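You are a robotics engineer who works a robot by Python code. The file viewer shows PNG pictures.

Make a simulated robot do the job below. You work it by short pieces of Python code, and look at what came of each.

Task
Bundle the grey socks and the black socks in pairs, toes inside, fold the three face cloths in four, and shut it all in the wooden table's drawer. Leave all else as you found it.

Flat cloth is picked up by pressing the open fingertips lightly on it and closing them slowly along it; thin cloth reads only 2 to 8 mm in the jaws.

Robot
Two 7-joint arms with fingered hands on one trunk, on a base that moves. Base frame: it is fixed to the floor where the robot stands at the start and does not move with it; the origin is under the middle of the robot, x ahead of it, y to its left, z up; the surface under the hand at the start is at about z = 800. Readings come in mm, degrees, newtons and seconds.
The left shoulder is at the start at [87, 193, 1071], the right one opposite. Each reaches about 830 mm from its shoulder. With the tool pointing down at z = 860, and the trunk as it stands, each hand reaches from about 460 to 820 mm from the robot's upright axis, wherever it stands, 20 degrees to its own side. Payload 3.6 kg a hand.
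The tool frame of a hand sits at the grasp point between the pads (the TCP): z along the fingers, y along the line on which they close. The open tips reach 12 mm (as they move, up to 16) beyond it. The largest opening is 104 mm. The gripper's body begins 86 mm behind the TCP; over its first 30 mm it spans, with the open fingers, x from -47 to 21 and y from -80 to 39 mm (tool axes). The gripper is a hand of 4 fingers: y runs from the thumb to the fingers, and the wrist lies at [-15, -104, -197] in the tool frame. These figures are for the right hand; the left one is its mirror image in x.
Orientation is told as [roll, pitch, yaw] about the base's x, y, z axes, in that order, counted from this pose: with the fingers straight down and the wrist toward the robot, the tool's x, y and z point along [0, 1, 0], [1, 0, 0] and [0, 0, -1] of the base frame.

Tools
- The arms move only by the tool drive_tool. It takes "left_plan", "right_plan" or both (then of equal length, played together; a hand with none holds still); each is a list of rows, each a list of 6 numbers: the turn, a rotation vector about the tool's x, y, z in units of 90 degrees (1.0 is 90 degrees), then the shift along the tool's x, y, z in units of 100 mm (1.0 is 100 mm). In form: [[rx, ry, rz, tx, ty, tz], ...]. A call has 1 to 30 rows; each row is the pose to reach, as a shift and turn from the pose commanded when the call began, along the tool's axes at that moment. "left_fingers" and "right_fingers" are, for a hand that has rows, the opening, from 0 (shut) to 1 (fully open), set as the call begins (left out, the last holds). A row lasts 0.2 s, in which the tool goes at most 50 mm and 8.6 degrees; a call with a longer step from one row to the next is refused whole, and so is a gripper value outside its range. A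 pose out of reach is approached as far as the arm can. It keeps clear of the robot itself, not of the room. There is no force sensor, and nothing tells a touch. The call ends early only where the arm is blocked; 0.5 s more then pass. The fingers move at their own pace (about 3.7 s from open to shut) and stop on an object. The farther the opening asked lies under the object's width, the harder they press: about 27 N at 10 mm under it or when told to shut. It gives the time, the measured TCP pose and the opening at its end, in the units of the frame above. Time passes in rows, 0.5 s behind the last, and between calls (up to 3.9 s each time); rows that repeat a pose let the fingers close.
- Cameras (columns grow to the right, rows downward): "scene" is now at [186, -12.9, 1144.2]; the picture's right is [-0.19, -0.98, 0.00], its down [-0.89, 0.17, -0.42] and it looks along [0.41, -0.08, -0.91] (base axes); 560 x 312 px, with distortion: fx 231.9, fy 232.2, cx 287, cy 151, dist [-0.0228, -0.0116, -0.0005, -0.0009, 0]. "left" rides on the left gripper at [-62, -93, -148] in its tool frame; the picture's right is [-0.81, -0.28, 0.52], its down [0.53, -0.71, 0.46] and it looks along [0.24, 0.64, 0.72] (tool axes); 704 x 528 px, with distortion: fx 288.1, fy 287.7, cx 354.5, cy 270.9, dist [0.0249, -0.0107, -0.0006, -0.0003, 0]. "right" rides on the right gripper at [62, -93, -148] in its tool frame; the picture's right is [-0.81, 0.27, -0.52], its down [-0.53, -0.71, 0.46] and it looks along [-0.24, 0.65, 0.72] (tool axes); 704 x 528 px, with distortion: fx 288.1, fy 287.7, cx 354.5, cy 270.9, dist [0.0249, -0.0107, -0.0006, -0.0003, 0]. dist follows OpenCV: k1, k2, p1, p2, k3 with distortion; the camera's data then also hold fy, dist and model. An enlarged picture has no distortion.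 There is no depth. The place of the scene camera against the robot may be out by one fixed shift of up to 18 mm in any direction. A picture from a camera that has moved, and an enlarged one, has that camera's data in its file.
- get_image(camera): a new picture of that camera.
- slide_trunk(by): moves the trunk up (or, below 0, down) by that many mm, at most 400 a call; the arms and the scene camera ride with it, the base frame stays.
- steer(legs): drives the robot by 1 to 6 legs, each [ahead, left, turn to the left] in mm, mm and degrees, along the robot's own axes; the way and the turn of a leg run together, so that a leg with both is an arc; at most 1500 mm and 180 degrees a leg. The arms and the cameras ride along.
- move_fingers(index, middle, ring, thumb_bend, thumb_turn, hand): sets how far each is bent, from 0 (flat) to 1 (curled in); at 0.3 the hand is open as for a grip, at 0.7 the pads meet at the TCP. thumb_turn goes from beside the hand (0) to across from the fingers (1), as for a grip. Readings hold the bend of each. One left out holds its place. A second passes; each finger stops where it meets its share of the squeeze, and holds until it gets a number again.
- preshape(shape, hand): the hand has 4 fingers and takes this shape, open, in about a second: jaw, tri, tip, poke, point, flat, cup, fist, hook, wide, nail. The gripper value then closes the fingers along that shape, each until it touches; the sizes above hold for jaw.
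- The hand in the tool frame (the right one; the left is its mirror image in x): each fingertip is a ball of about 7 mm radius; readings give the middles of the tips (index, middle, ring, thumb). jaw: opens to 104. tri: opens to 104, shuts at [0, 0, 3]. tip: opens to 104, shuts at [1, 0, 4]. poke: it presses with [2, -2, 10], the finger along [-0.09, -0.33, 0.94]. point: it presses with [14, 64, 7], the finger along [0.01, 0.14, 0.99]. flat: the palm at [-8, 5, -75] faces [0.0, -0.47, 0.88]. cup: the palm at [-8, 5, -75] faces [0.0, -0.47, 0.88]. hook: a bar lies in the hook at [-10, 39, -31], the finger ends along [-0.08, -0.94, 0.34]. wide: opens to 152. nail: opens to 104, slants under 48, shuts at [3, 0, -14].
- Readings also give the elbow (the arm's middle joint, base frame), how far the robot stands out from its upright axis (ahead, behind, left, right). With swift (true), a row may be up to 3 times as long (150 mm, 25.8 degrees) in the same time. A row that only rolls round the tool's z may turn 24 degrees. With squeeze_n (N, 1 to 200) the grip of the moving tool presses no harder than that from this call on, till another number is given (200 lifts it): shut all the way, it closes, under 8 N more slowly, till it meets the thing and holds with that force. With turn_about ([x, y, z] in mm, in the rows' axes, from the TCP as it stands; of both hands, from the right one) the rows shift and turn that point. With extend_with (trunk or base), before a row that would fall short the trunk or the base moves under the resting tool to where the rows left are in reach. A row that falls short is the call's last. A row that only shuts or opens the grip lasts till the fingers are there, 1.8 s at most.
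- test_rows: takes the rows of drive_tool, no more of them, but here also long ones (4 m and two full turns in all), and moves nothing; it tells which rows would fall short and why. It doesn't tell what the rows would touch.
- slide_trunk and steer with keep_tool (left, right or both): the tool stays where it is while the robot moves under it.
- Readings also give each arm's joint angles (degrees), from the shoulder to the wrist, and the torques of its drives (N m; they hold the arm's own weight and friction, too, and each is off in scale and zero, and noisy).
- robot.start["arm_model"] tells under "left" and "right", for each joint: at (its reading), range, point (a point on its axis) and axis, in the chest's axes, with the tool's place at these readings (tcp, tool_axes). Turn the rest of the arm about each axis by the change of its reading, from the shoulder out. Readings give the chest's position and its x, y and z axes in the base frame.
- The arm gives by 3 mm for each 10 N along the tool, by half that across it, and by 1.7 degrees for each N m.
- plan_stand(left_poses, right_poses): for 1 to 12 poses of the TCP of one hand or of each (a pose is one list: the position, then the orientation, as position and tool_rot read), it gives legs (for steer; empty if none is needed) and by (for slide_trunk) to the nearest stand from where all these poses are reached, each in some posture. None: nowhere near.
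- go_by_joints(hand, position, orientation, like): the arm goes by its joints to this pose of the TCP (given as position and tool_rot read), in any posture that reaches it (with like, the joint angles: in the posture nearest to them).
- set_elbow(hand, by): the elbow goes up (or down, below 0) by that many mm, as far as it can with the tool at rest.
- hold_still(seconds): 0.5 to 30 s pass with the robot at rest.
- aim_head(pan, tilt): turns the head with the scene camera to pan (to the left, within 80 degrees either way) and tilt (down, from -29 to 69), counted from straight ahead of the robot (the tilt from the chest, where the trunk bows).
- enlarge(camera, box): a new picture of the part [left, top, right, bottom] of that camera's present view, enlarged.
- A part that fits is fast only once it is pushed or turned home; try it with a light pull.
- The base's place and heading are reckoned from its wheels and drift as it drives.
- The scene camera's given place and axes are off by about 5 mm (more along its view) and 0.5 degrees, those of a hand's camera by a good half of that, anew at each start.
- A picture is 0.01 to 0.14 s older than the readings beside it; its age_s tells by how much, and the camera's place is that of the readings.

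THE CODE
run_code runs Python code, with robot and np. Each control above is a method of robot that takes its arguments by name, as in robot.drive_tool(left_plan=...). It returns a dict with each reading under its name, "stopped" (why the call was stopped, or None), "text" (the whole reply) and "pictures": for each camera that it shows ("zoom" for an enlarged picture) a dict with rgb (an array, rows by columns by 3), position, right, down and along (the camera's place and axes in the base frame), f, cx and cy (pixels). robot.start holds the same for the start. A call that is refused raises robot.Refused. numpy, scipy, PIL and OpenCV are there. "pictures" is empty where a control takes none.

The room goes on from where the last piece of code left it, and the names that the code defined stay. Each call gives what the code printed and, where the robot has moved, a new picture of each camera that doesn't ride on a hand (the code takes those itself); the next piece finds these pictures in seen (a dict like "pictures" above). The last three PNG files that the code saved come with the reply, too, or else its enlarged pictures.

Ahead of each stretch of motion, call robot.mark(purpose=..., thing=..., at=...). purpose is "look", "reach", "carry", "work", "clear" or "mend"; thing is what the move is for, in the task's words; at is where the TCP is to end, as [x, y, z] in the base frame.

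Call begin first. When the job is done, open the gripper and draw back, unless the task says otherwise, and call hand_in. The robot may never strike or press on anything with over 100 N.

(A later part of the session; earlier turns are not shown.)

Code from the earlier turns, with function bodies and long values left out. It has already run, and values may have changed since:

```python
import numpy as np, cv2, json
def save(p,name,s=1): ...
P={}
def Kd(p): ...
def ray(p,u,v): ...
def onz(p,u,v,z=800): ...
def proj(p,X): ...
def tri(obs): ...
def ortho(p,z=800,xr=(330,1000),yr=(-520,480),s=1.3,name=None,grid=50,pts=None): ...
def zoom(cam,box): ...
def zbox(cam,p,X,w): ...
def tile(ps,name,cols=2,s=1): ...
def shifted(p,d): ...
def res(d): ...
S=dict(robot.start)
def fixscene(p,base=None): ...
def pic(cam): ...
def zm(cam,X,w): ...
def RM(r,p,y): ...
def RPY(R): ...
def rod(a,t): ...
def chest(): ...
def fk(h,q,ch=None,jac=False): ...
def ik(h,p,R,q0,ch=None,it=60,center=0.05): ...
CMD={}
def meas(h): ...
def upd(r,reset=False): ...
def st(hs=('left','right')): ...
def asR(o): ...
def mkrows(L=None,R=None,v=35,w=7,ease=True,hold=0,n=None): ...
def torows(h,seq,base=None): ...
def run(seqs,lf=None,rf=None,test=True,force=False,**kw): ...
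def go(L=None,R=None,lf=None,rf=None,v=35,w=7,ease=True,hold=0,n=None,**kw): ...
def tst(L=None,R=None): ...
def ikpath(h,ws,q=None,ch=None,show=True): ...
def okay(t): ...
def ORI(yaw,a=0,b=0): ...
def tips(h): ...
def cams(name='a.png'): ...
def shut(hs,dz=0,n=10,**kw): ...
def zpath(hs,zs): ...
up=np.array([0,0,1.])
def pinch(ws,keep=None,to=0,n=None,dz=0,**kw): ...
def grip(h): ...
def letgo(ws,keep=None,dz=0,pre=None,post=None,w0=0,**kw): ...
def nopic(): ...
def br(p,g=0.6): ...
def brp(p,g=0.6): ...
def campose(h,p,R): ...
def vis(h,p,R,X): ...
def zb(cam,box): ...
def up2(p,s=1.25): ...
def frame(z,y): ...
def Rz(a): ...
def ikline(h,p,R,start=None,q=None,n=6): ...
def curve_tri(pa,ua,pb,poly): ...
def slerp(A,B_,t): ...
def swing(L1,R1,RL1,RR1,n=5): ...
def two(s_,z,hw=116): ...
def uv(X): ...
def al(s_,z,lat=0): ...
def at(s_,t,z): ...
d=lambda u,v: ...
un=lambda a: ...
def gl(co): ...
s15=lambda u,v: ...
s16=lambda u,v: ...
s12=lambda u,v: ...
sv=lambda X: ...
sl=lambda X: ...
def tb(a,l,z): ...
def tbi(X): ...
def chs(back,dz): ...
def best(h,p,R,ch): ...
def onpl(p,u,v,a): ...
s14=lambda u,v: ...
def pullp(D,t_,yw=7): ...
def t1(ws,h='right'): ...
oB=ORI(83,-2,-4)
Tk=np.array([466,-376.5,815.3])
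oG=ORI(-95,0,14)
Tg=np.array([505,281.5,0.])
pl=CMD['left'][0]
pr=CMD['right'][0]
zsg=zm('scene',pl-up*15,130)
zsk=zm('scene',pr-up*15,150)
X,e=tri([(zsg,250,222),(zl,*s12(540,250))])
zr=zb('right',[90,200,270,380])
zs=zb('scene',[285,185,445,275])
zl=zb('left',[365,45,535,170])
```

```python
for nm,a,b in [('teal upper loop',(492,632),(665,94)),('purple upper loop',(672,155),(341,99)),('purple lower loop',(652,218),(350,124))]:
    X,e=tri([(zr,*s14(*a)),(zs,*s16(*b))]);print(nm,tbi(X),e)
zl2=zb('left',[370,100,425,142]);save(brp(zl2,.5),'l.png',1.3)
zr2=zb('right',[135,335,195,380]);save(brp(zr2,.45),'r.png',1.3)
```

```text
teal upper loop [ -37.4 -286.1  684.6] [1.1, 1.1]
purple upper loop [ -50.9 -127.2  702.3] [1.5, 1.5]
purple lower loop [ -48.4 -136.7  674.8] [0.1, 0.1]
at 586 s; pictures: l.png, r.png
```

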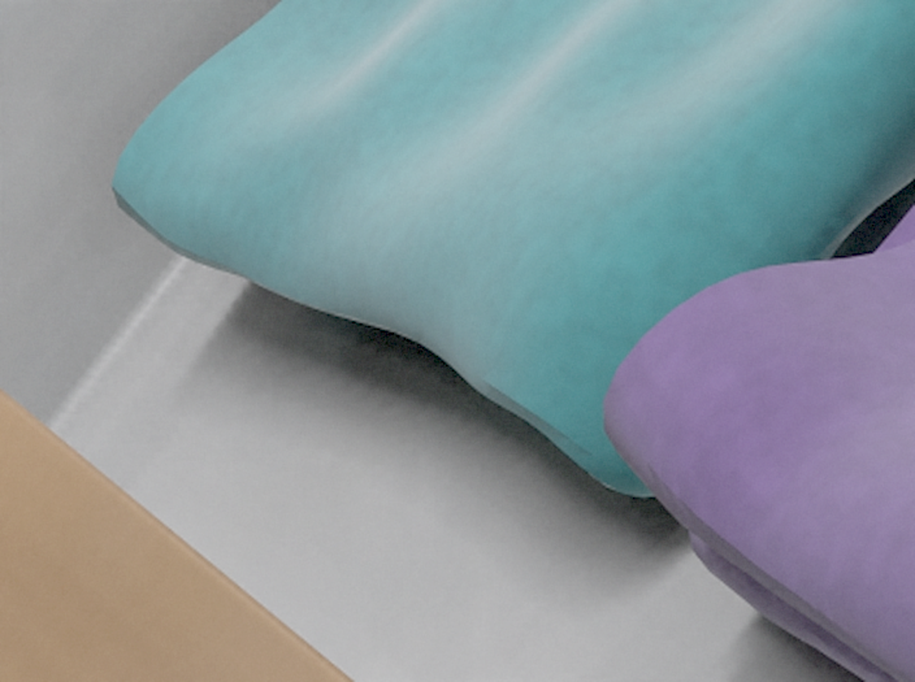

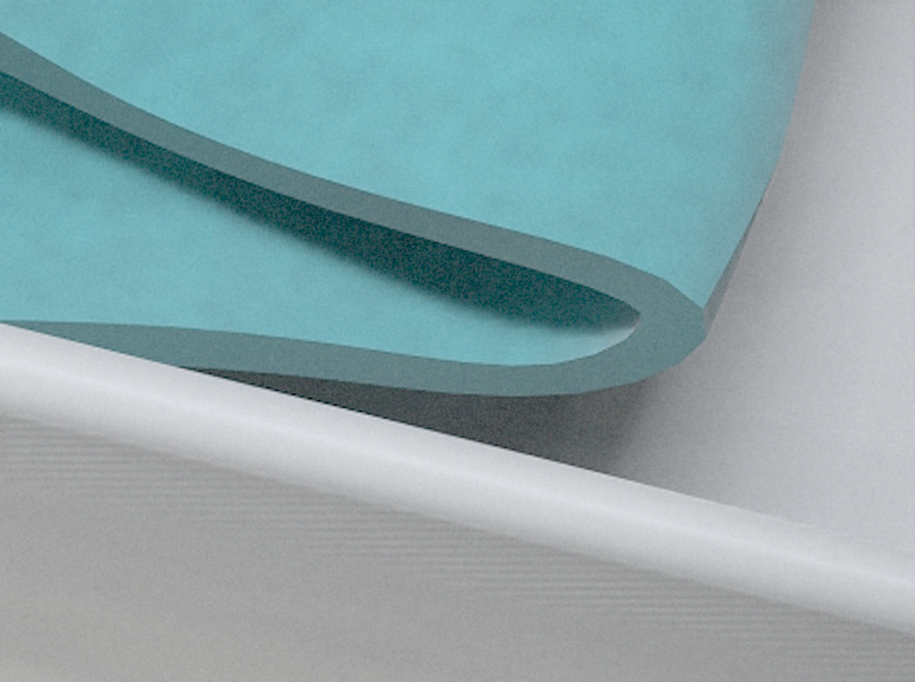

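```python
zrw=zb('right',[0,230,230,390]);save(brp(zrw,.7),'r.png',1.4)
polyL1=[s16(*q) for q in [(665,94),(676,135),(684,185),(708,240),(735,305),(757,360),(774,398)]]
polyL2=[s16(*q) for q in [(676,135),(705,178),(740,235),(765,300),(785,350),(806,394)]]
for q in [(440,607),(370,590),(300,558),(240,540),(160,529),(80,526),(5,523)]:
    X,e=curve_tri(zr,s14(*q),zs,polyL1);print('L1',tbi(X),e)
for q in [(440,650),(380,645),(325,640)]:
    X,e=curve_tri(zr,s14(*q),zs,polyL2);print('L2',tbi(X),e)
polyP=[s16(*q) for q in [(341,99),(340,180),(343,250),(352,320),(362,375),(370,410)]]
for q in [(600,137),(540,130),(480,95),(420,60),(340,30),(280,8)]:
    X,e=curve_tri(zr,s14(*q),zs,polyP);print('purple L1',tbi(X),e)
```

```text
L1 [ -52.9 -284.2  684.8] 0.1
L1 [ -69.8 -283.7  680.8] 0.1
L1 [ -87.8 -281.3  682.7] 0.2
L1 [-101.2 -281.5  684.4] 0.0
L1 [-117.5 -283.7  682.6] 0.0
L1 [-132.3 -287.   678.7] 0.1
L1 [-146.1 -289.9  674.8] 0.1
L2 [ -48.9 -291.7  670. ] 1.4
L2 [ -61.8 -294.3  672. ] 0.2
L2 [ -73.4 -296.7  673.7] 0.3
purple L1 [ -74.6 -124.9  689.6] 0.0
purple L1 [ -91.9 -125.   678.9] 0.2
purple L1 [-112.6 -122.6  679.1] 0.2
purple L1 [-131.6 -121.6  681.9] 0.2
purple L1 [-154.9 -122.2  679.1] 0.1
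purple L1 [-171.1 -123.3  678.3] 0.0
at 586 s; pictures: r.png
```

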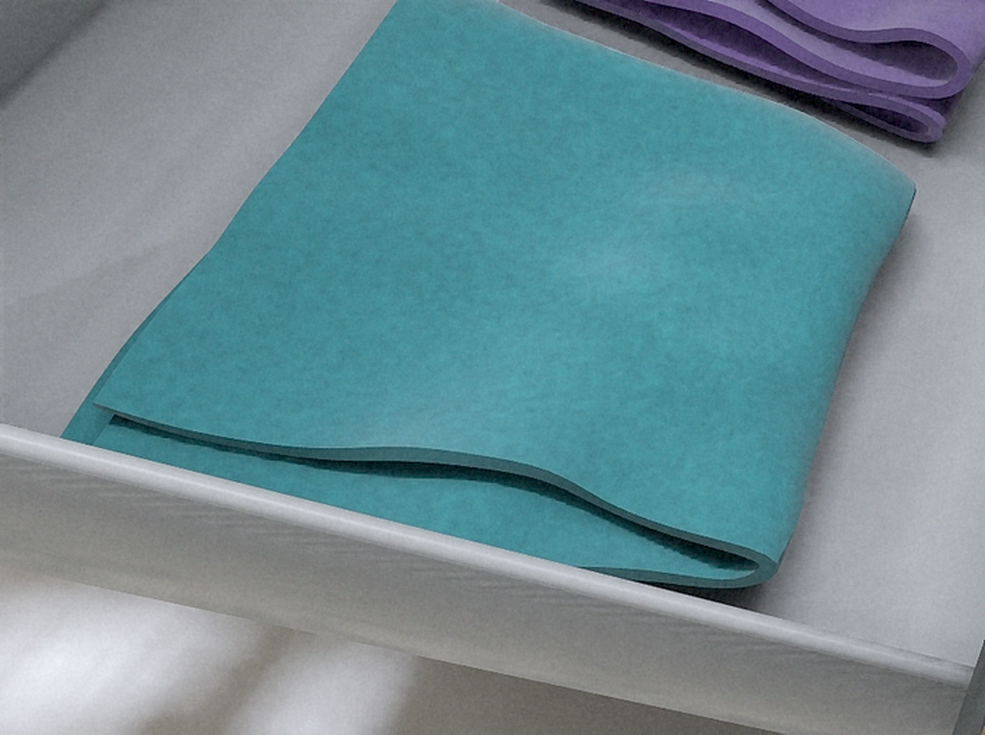

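```python
oB2=ORI(92,-2,-8);oB3=ORI(93,-2,-12)
Rw=[(tb(-30,-200,925),ORI(86,-2,-5)),(tb(-88,-10,890),ORI(90,-2,-6)),(tb(-94,82,810),oB2),(tb(-94,88,752),oB2),(tb(-92,72,720),oB2),(tb(-80,58,694),oB3),(tb(-50,55,678),oB3)]
pl,Rl=CMD['left']
Lw=[(tb(75,320,925),ORI(-88,0,13)),(tb(20,315,930),ORI(-86,0,11))]
ikpath('right',Rw);ikpath('left',Lw);print(t1(Rw))
robot.mark(purpose='carry',thing='black sock bundle, into the drawer',at=tb(-50,55,678).round().tolist())
go(L=Lw,R=Rw,v=24);st();grip('right');grip('left')
for c in ['scene','left','right']: pic(c)
save(brp(zm('scene',tb(-70,55,690),150),.55),'s.png',1.5);save(brp(zm('right',CMD['right'][0],460),.5),'r.png',1.2);save(brp(zm('left',tb(-70,55,690),260),.55),'l.png',1.2)
```

```text
r [378.0, -264.0, 925.0] [-5.0, -2.0, 86.0] err 0 margin 32 [104, 72, -70, 112, 111, -64, -49] elbow [140.0, -550.0, 1096.0]
r [306.0, -79.0, 890.0] [-6.0, -2.0, 90.0] err 0 margin 16 [99, 48, -73, 128, 79, -60, -11] elbow [230.0, -468.0, 1045.0]
r [293.0, 13.0, 810.0] [-8.0, -2.0, 92.0] err 0 margin 25 [88, 30, -78, 119, 58, -59, -5] elbow [249.0, -385.0, 974.0]
r [293.0, 19.0, 752.0] [-8.0, -2.0, 92.0] err 0 margin 31 [79, 28, -77, 113, 52, -56, -11] elbow [225.0, -376.0, 934.0]
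r [296.0, 3.0, 720.0] [-8.0, -2.0, 92.0] err 0 margin 34 [73, 30, -74, 110, 52, -54, -18] elbow [204.0, -386.0, 916.0]
r [309.0, -10.0, 694.0] [-12.0, -2.0, 93.0] err 0 margin 37 [68, 31, -72, 107, 49, -51, -25] elbow [185.0, -393.0, 902.0]
r [339.0, -11.0, 678.0] [-12.0, -2.0, 93.0] err 0 margin 45 [68, 28, -69, 99, 54, -49, -33] elbow [188.0, -380.0, 898.0]
l [443.0, 263.0, 925.0] [13.0, 0.0, -88.0] err 0 margin 31 [98, 57, -54, 75, 108, -84, -83] elbow [126.0, 375.0, 1065.0]
l [389.0, 254.0, 930.0] [11.0, 0.0, -86.0] err 0 margin 33 [91, 66, -48, 91, 110, -82, -74] elbow [79.0, 398.0, 1066.0]
every row is in reach
L [389.2, 253.1, 929.1] [11.0, -0.1, -86.3] w 28.9 cmd [388.8 253.6 930. ] q [100, 69, -62, 91, 115, -77, -76]
R [338.2, -11.3, 676.7] [-11.8, -2.0, 93.0] w 29.9 cmd [338.9 -11.  678. ] q [101, 28, -112, 99, 52, -23, -2]
right w 29.9 gap i/m [30.1 31.9] [[5.8, 20.4, 4.6], [-11.2, 20.8, 3.0], [-27.7, 16.5, -0.1], [1.2, -23.4, 2.6]] z 676.7 cmd z 678.0
left w 28.9 gap i/m [29.2 29.5] [[-5.6, 21.2, 3.2], [11.2, 20.0, 3.4], [28.5, 16.5, 1.7], [-1.0, -21.7, 1.6]] z 929.1 cmd z 930.0
at 592 s; pictures: scene, s.png, r.png, l.png
```

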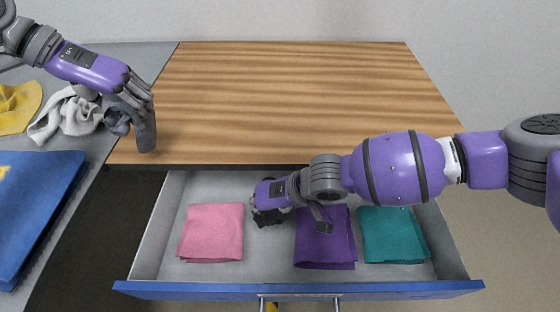

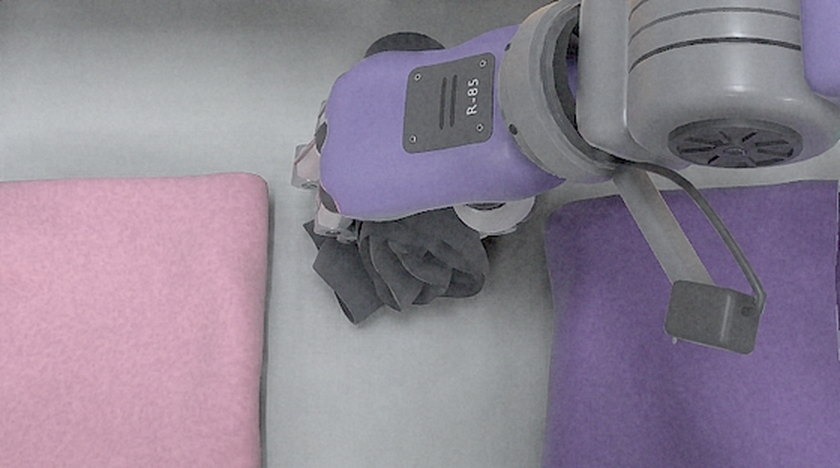

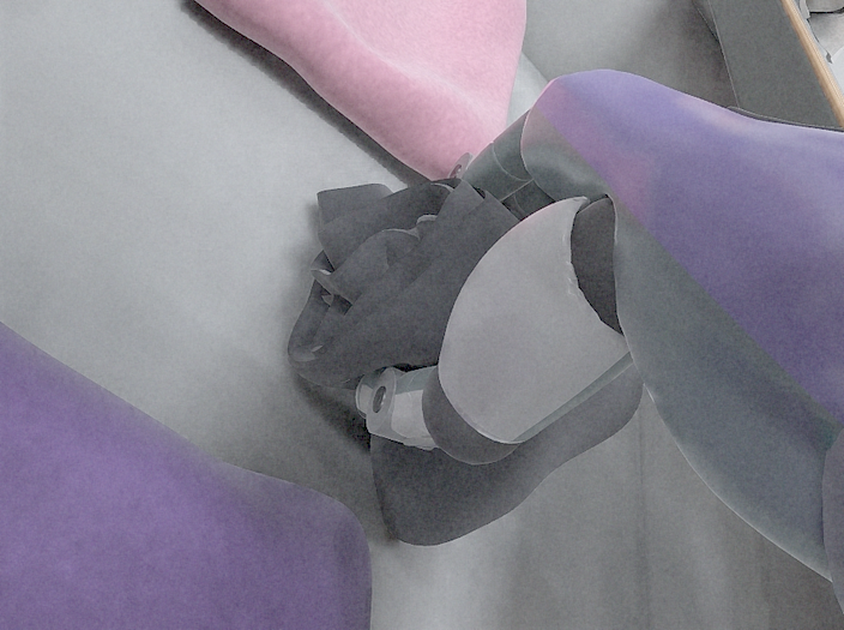

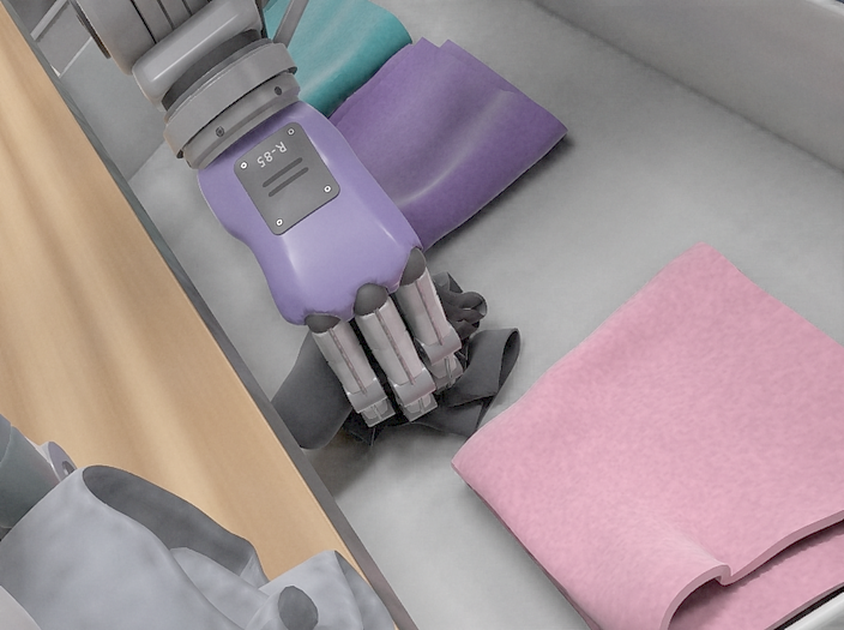

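```python
robot.mark(purpose='clear',thing='black sock bundle',at=tb(-90,20,830).round().tolist())
n_=11
seq=[(tb(-50,55+7*(i+1)/n_,678-3*min(1,(i+1)/2)+5*max(0,(i-4)/6)),oB3) for i in range(n_)]
run({'right':seq},rf=88);st()
for c in ['scene','left','right']: pic(c)
save(brp(zm('scene',tb(-70,55,690),150),.55),'s.png',1.5);save(brp(zm('right',CMD['right'][0],460),.5),'r.png',1.2);save(brp(zm('left',tb(-70,55,690),260),.55),'l.png',1.2)
```

```text
L [389.2, 253.1, 929.1] [11.0, -0.1, -86.3] w 28.9 cmd [388.8 253.6 930. ] q [100, 69, -62, 91, 115, -77, -76]
R [337.5, -4.9, 678.5] [-11.8, -2.0, 93.0] w 86.5 cmd [338.4  -4.  680. ] q [101, 27, -112, 99, 52, -24, -1]
at 595 s; pictures: scene, s.png, r.png, l.png
```

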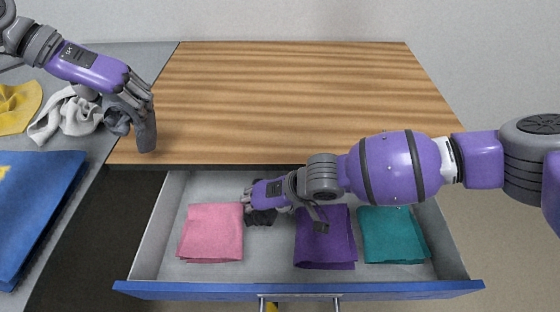

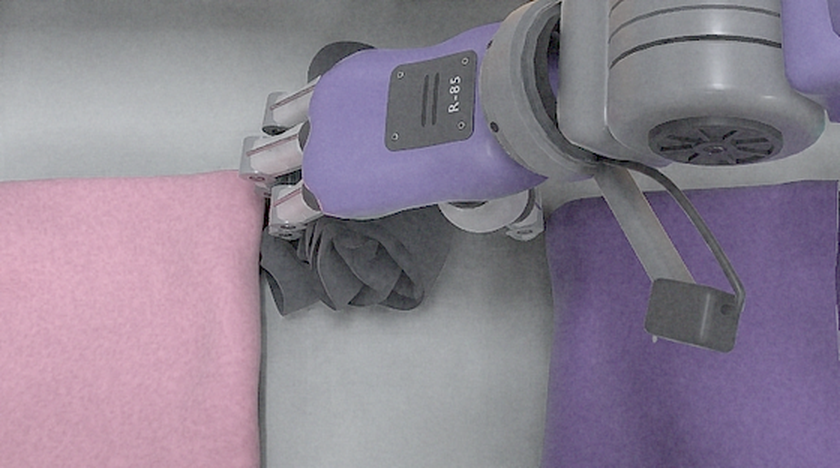

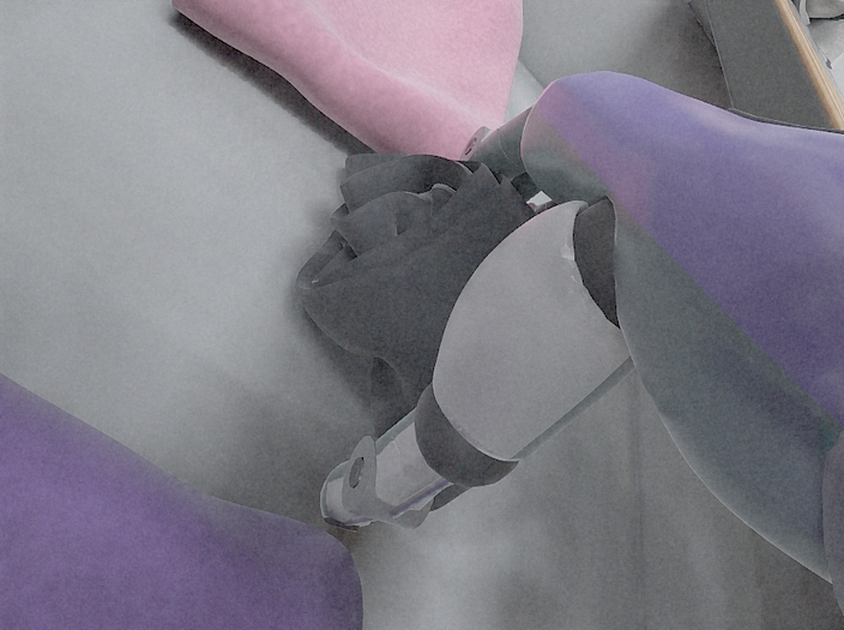

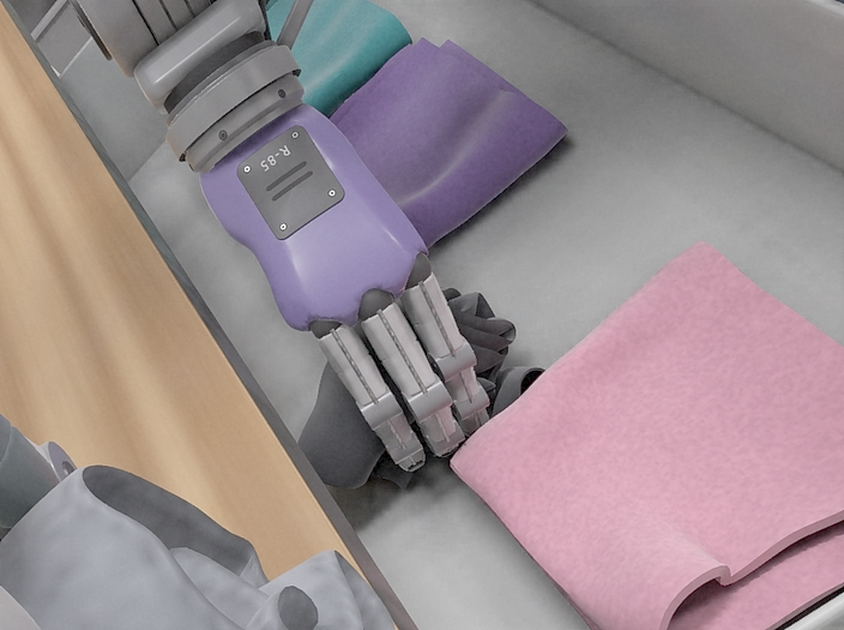

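```python
Rw=[(tb(-53,68,692),oB3),(tb(-62,76,722),oB3),(tb(-82,62,770),ORI(90,-6,-9)),(tb(-85,-70,840),ORI(80,-14,-4)),(tb(-80,-200,865),ORI(66,-22,0))]
ikpath('right',Rw)
go(R=Rw,rf=100,v=22);st()
for c in ['scene','left','right']: pic(c)
zs=zm('scene',tb(-60,65,690),110);save(brp(zs,.5),'s.png',1.5);zr=zm('right',tb(-50,75,680),220);save(brp(zr,.45),'r.png',1.2);zl=zm('left',tb(-55,65,680),200);save(brp(zl,.5),'l.png',1.2)
```

```text
r [335.0, 2.0, 692.0] [-12.0, -2.0, 93.0] err 0 margin 43 [85, 29, -90, 101, 54, -39, -17] elbow [239.0, -381.0, 955.0]
r [325.0, 9.0, 722.0] [-12.0, -2.0, 93.0] err 0 margin 38 [80, 29, -80, 106, 52, -49, -18] elbow [225.0, -381.0, 937.0]
r [306.0, -6.0, 770.0] [-9.0, -6.0, 90.0] err 0 margin 27 [77, 34, -72, 117, 55, -53, -14] elbow [212.0, -409.0, 939.0]
r [314.0, -138.0, 840.0] [-4.0, -14.0, 80.0] err 0 margin 15 [73, 64, -59, 129, 81, -42, -24] elbow [136.0, -531.0, 1013.0]
r [329.0, -268.0, 865.0] [0.0, -22.0, 66.0] err 0 margin 21 [60, 90, -53, 123, 136, -26, -70] elbow [49.0, -581.0, 1112.0]
L [389.4, 252.3, 929.6] [11.0, -0.1, -86.3] w 28.9 cmd [388.8 253.6 930. ] q [100, 69, -62, 91, 115, -77, -76]
R [328.4, -268.1, 864.4] [0.0, -21.7, 66.0] w 95.5 cmd [ 328.6 -267.5  865. ] q [110, 90, -103, 123, 134, -26, -69]
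at 599 s; pictures: scene, s.png, r.png, l.png
```

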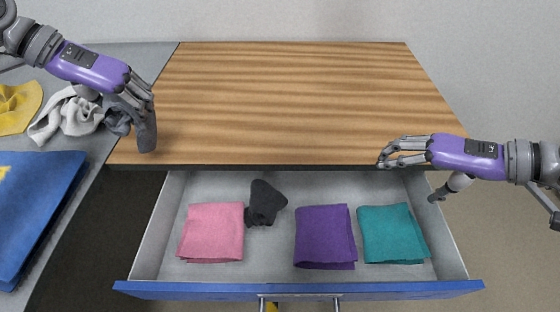

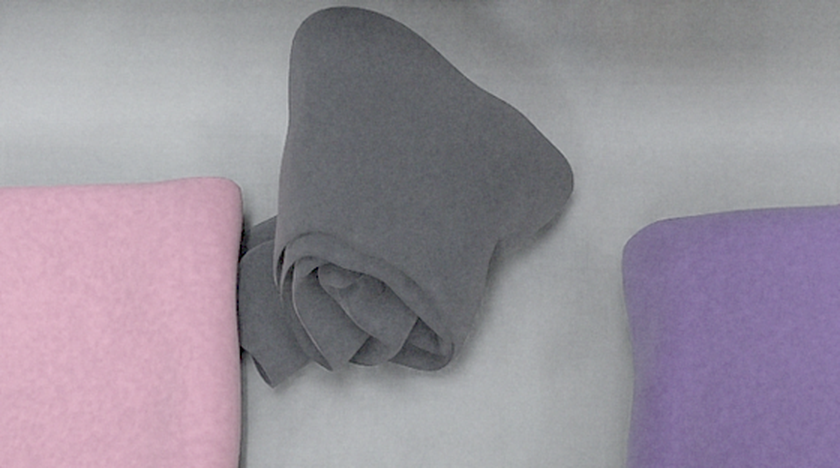

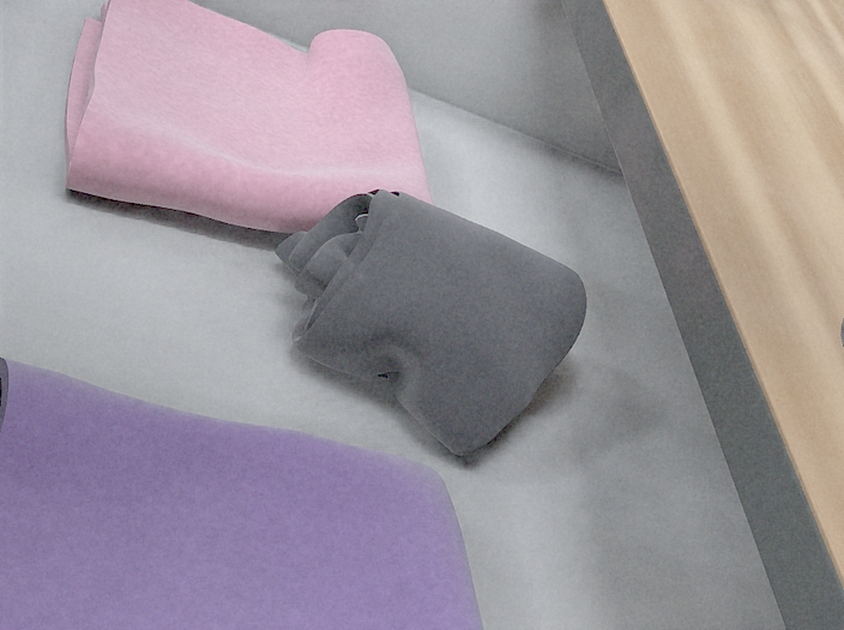

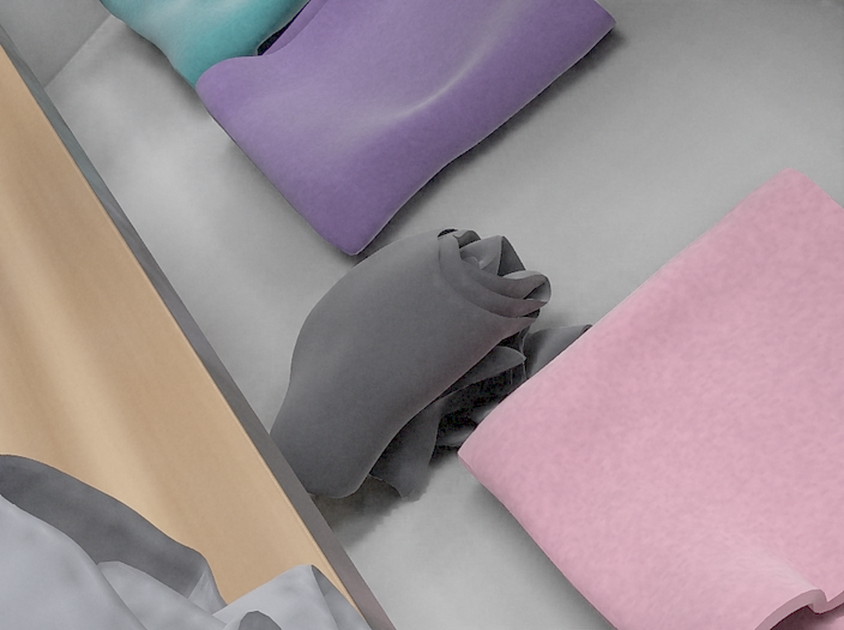

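```python
poly=[s15(*q) for q in[(277,275),(285,245),(320,235),(370,260),(420,305)]]
X,e=curve_tri(zr,s12(378,196),zs,poly);print('black top',tbi(X),e,'near end',tbi(onz(zs,*s15(335,370),668)),tbi(onz(zs,*s15(272,386),660)))
oG2=ORI(-86,-4,5)
Lw=[(tb(-85,235,905),ORI(-86,-6,6)),(tb(-122,135,850),ORI(-86,-8,4)),(tb(-150,98,795),ORI(-86,-6,4)),(tb(-174,93,754),oG2),(tb(-177,68,731),oG2),(tb(-179,57,702),ORI(-86,-2,6)),(tb(-179,58,679),ORI(-86,0,7))]
ikpath('left',Lw);print(t1(Lw,'left'))
robot.mark(purpose='carry',thing='grey sock bundle, into the drawer',at=tb(-179,58,679).round().tolist())
go(L=Lw,v=22);st();grip('left')
for c in ['scene','left','right']: pic(c)
save(brp(zm('scene',tb(-150,60,690),170),.7),'s.png',1.5);save(brp(zm('right',tb(-160,60,690),300),.6),'r.png',1.2);save(brp(zm('left',CMD['left'][0],460),.7),'l.png',1.2)
```

```text
black top [-77.3 108.2 709. ] 0.0 near end [-95.4  93.7 668. ] [-97.7 114.7 660. ]
l [290.0, 166.0, 905.0] [6.0, -6.0, -86.0] err 0 margin 26 [84, 79, -55, 118, 118, -63, -64] elbow [17.0, 419.0, 1087.0]
l [261.0, 63.0, 850.0] [4.0, -8.0, -86.0] err 0 margin 15 [76, 69, -59, 129, 98, -53, -45] elbow [51.0, 401.0, 1037.0]
l [236.0, 24.0, 795.0] [4.0, -6.0, -86.0] err 0 margin 13 [69, 62, -63, 131, 79, -50, -35] elbow [60.0, 383.0, 998.0]
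l [212.0, 17.0, 754.0] [5.0, -4.0, -86.0] err 0 margin 12 [62, 60, -65, 132, 67, -48, -32] elbow [46.0, 377.0, 977.0]
l [211.0, -8.0, 731.0] [5.0, -4.0, -86.0] err 0 margin 15 [58, 54, -65, 129, 61, -50, -30] elbow [51.0, 356.0, 947.0]
l [210.0, -19.0, 702.0] [6.0, -2.0, -86.0] err 0 margin 18 [55, 50, -65, 126, 54, -51, -30] elbow [49.0, 339.0, 924.0]
l [210.0, -18.0, 679.0] [7.0, 0.0, -86.0] err 0 margin 21 [52, 47, -65, 123, 50, -51, -31] elbow [42.0, 330.0, 912.0]
every row is in reach
L [210.1, -18.6, 678.1] [6.9, -0.3, -86.3] w 28.9 cmd [210.1 -17.9 679. ] q [69, 50, -84, 123, 48, -42, -20]
R [328.1, -267.7, 864.6] [0.0, -21.6, 66.0] w 95.5 cmd [ 328.6 -267.5  865. ] q [111, 90, -103, 124, 134, -26, -68]
left w 28.9 gap i/m [29.2 29.5] [[-5.6, 21.2, 3.2], [11.2, 20.0, 3.4], [28.5, 16.5, 1.7], [-1.0, -21.7, 1.6]] z 678.1 cmd z 679.0
at 604 s; pictures: scene, s.png, r.png, l.png
```

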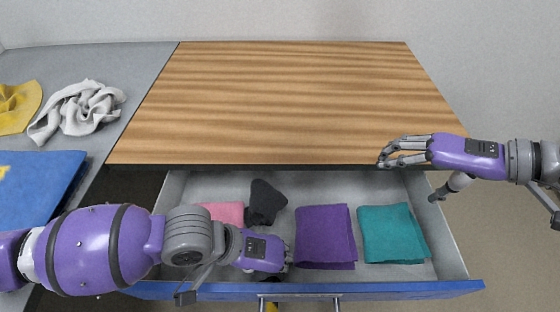

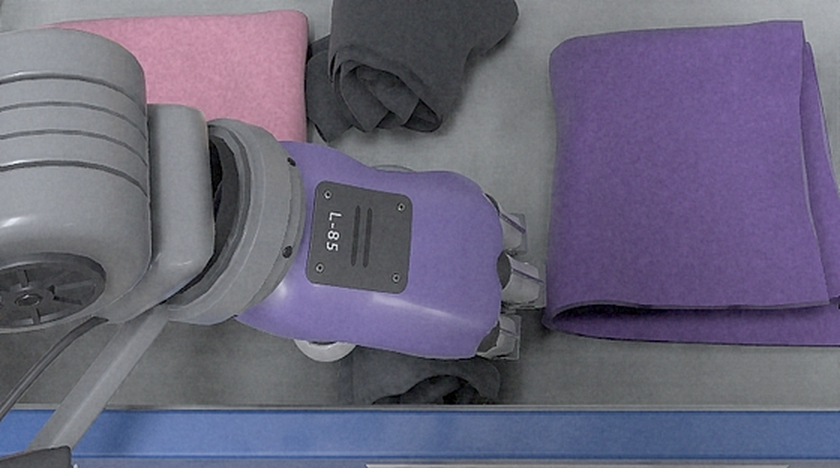

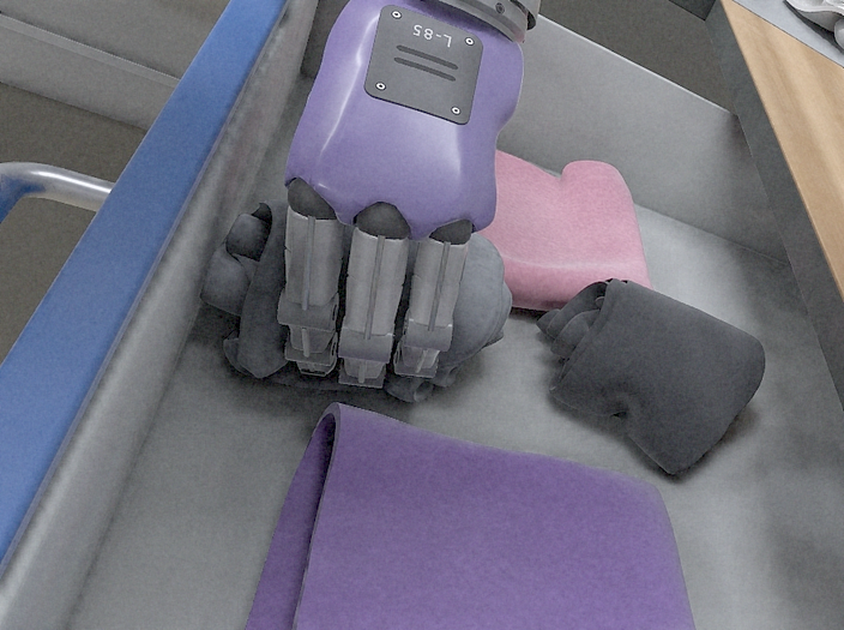

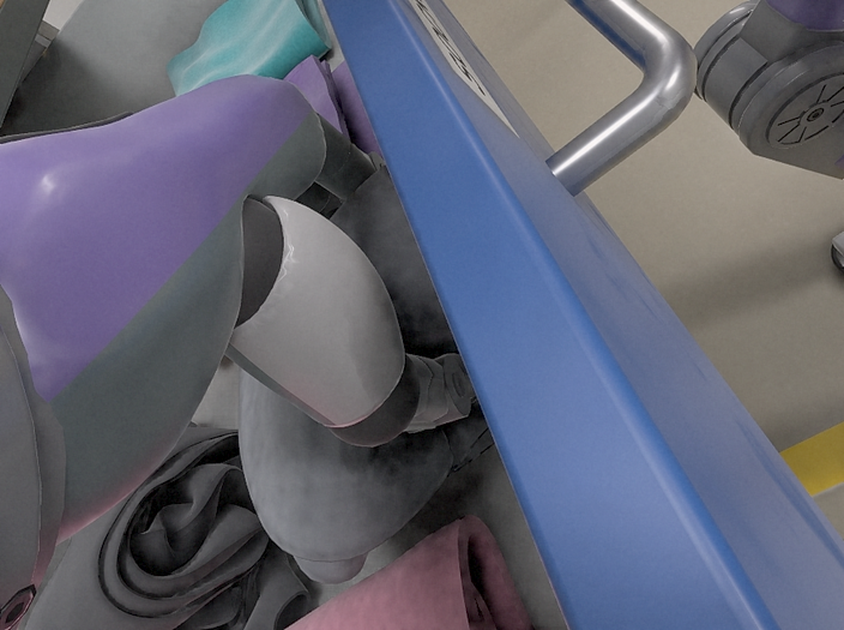

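```python
oG3=ORI(-86,0,7)
robot.mark(purpose='clear',thing='grey sock bundle',at=tb(-110,170,860).round().tolist())
seq=[(tb(-179+4*min(1,(i+1)/3),58+4*(i+1)/n_,679-3*min(1,(i+1)/2)+7*max(0,(i-4)/6)),oG3) for i in range(n_)]
run({'left':seq},lf=92);st()
for c in ['scene','left','right']: pic(c)
save(brp(zm('scene',tb(-150,60,690),170),.7),'s.png',1.5);save(brp(zm('right',tb(-160,60,690),300),.6),'r.png',1.2);save(brp(zm('left',CMD['left'][0],460),.7),'l.png',1.2)
```

```text
L [213.3, -13.8, 682.0] [6.9, 0.2, -86.3] w 90.4 cmd [213.8 -13.6 683. ] q [70, 51, -84, 124, 50, -43, -21]
R [328.1, -267.7, 864.5] [0.0, -21.6, 66.0] w 95.5 cmd [ 328.6 -267.5  865. ] q [111, 90, -103, 124, 134, -26, -68]
at 606 s; pictures: scene, s.png, r.png, l.png
```

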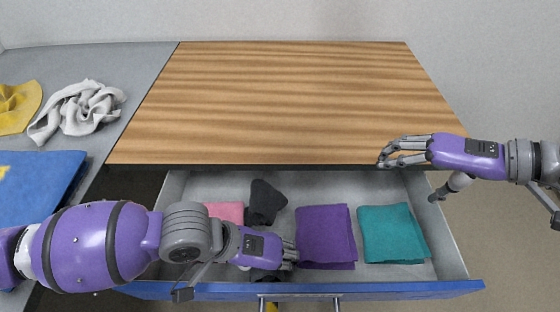

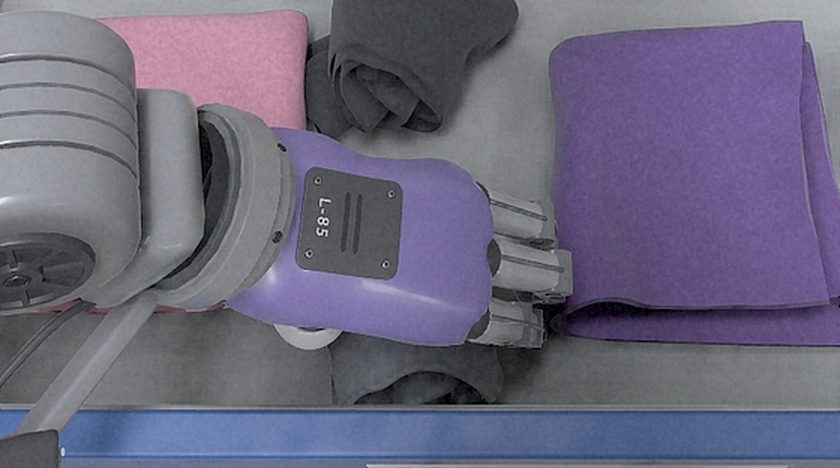

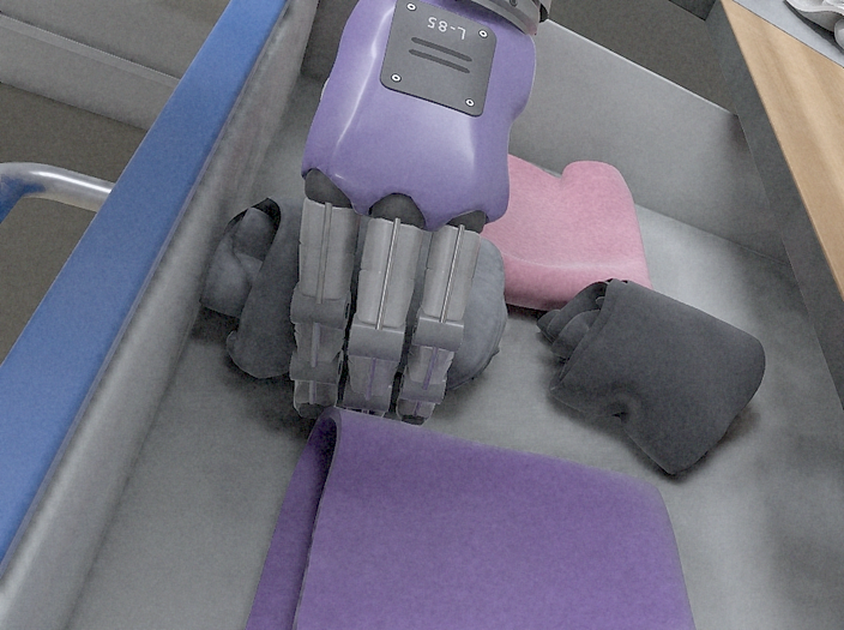

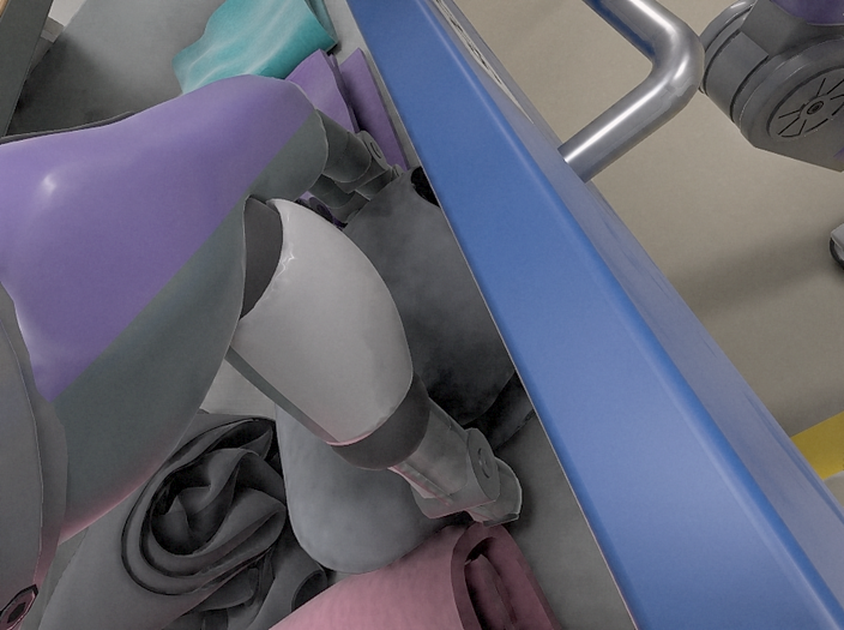

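```python
Lw=[(tb(-174,62,710),oG3),(tb(-168,66,750),ORI(-86,-4,5)),(tb(-135,130,815),ORI(-78,-12,3)),(tb(-105,205,850),ORI(-66,-22,0))]
ikpath('left',Lw)
go(L=Lw,v=24);st()
for c in ['scene','left','right']: pic(c)
zs=zm('scene',tb(-120,60,690),150);save(brp(zs,.6),'s.png',1.6);zr=zm('right',tb(-160,65,685),230);save(brp(zr,.55),'r.png',1.2);zl=zm('left',tb(-150,65,685),330);save(brp(zl,.6),'l.png',1.2)
```

```text
l [215.0, -14.0, 710.0] [7.0, 0.0, -86.0] err 0 margin 16 [66, 52, -76, 128, 52, -49, -22] elbow [75.0, 349.0, 949.0]
l [220.0, -9.0, 750.0] [5.0, -4.0, -86.0] err 0 margin 13 [66, 55, -69, 131, 63, -49, -27] elbow [70.0, 361.0, 964.0]
l [248.0, 57.0, 815.0] [3.0, -12.0, -78.0] err 0 margin 13 [66, 71, -58, 131, 91, -41, -41] elbow [25.0, 405.0, 1029.0]
l [273.0, 134.0, 850.0] [0.0, -22.0, -66.0] err 0 margin 21 [46, 86, -39, 123, 132, -33, -73] elbow [-26.0, 423.0, 1088.0]
L [272.0, 132.7, 849.3] [-0.2, -22.0, -66.0] w 90.4 cmd [272.6 134.3 850. ] q [71, 87, -65, 123, 135, -31, -75]
R [328.1, -267.7, 864.5] [0.0, -21.6, 66.0] w 95.5 cmd [ 328.6 -267.5  865. ] q [111, 90, -103, 124, 134, -26, -68]
at 610 s; pictures: scene, s.png, r.png, l.png
```

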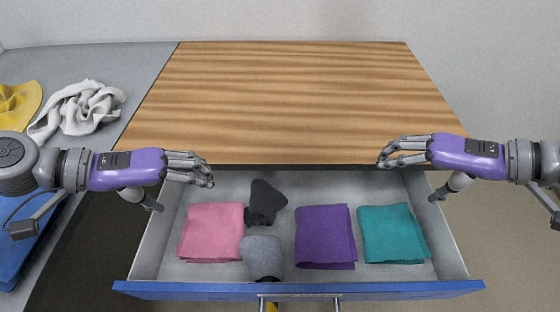

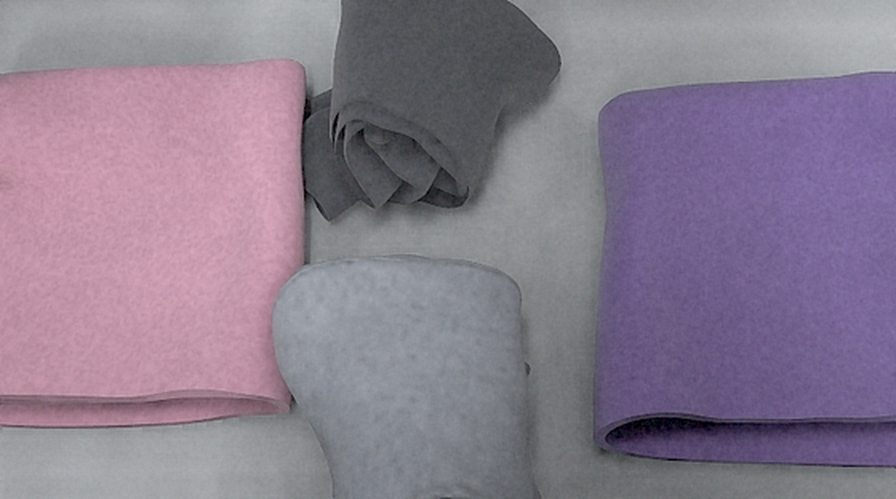

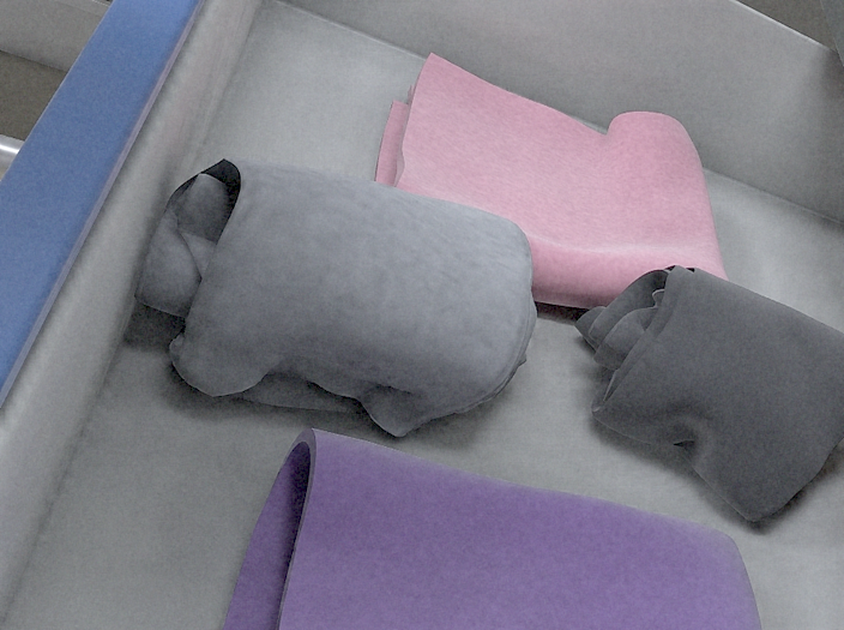

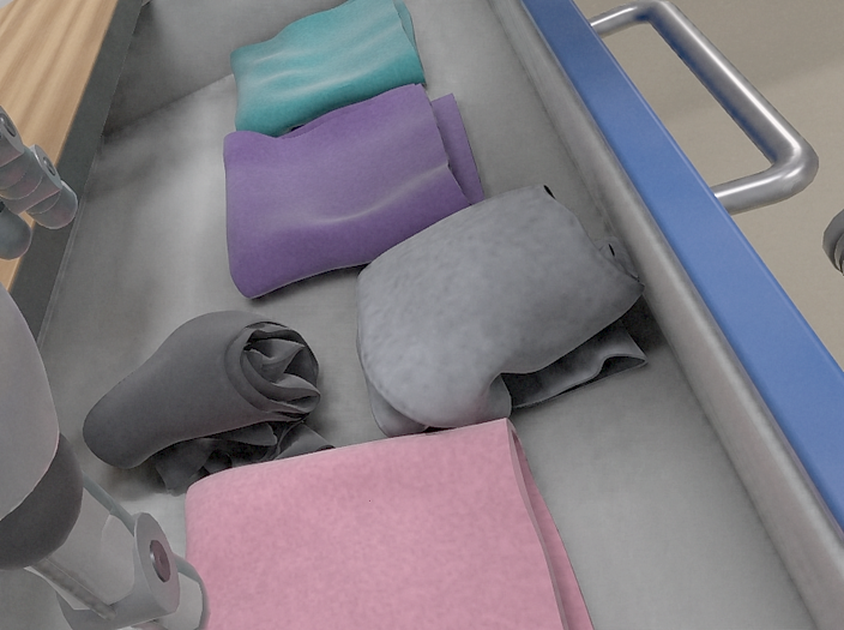

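```python
X,e=tri([(zr,*s12(224,160)),(zl,*s12(612,250))]);print('grey top near',tbi(X),e)
poly=[s16(*q) for q in[(272,320),(290,275),(330,260),(400,256),(470,262),(515,280)]]
for q in[(520,228),(533,290)]:
    X,e=curve_tri(zr,s12(*q),zs,poly);print('grey far top',tbi(X),e)
robot.mark(purpose='reach',thing="drawer's front, to shut it",at=tb(-285,-150,725).round().tolist())
r=robot.slide_trunk(by=120);upd(r,True);print(r['stopped'],S['chest position']);st();print(tbi(CMD['left'][0]),tbi(CMD['right'][0]))
pic('scene');save(P['scene'],'s.png',2)
```

```text
grey top near [-223.4   81.9  712.5] [0.6, 0.6]
grey far top [-146.3   46.1  746.3] 0.0
grey far top [-121.6  115.6  673.6] 0.0
None [-68.5, -84.8, 1257.0]
L [271.4, 133.1, 967.1] [-0.2, -22.1, -66.1] w 90.4 cmd [271.4 133.1 967.1] q [34, 76, -33, 116, 122, -40, -66]
R [328.1, -267.9, 983.2] [0.0, -21.6, 66.0] w 95.5 cmd [ 328.1 -267.9  983.2] q [55, 83, -56, 117, 129, -30, -64]
[-106.3  203.9  967.1] [ -80.5 -200.3  983.2]
at 612 s; pictures: scene, s.png
```

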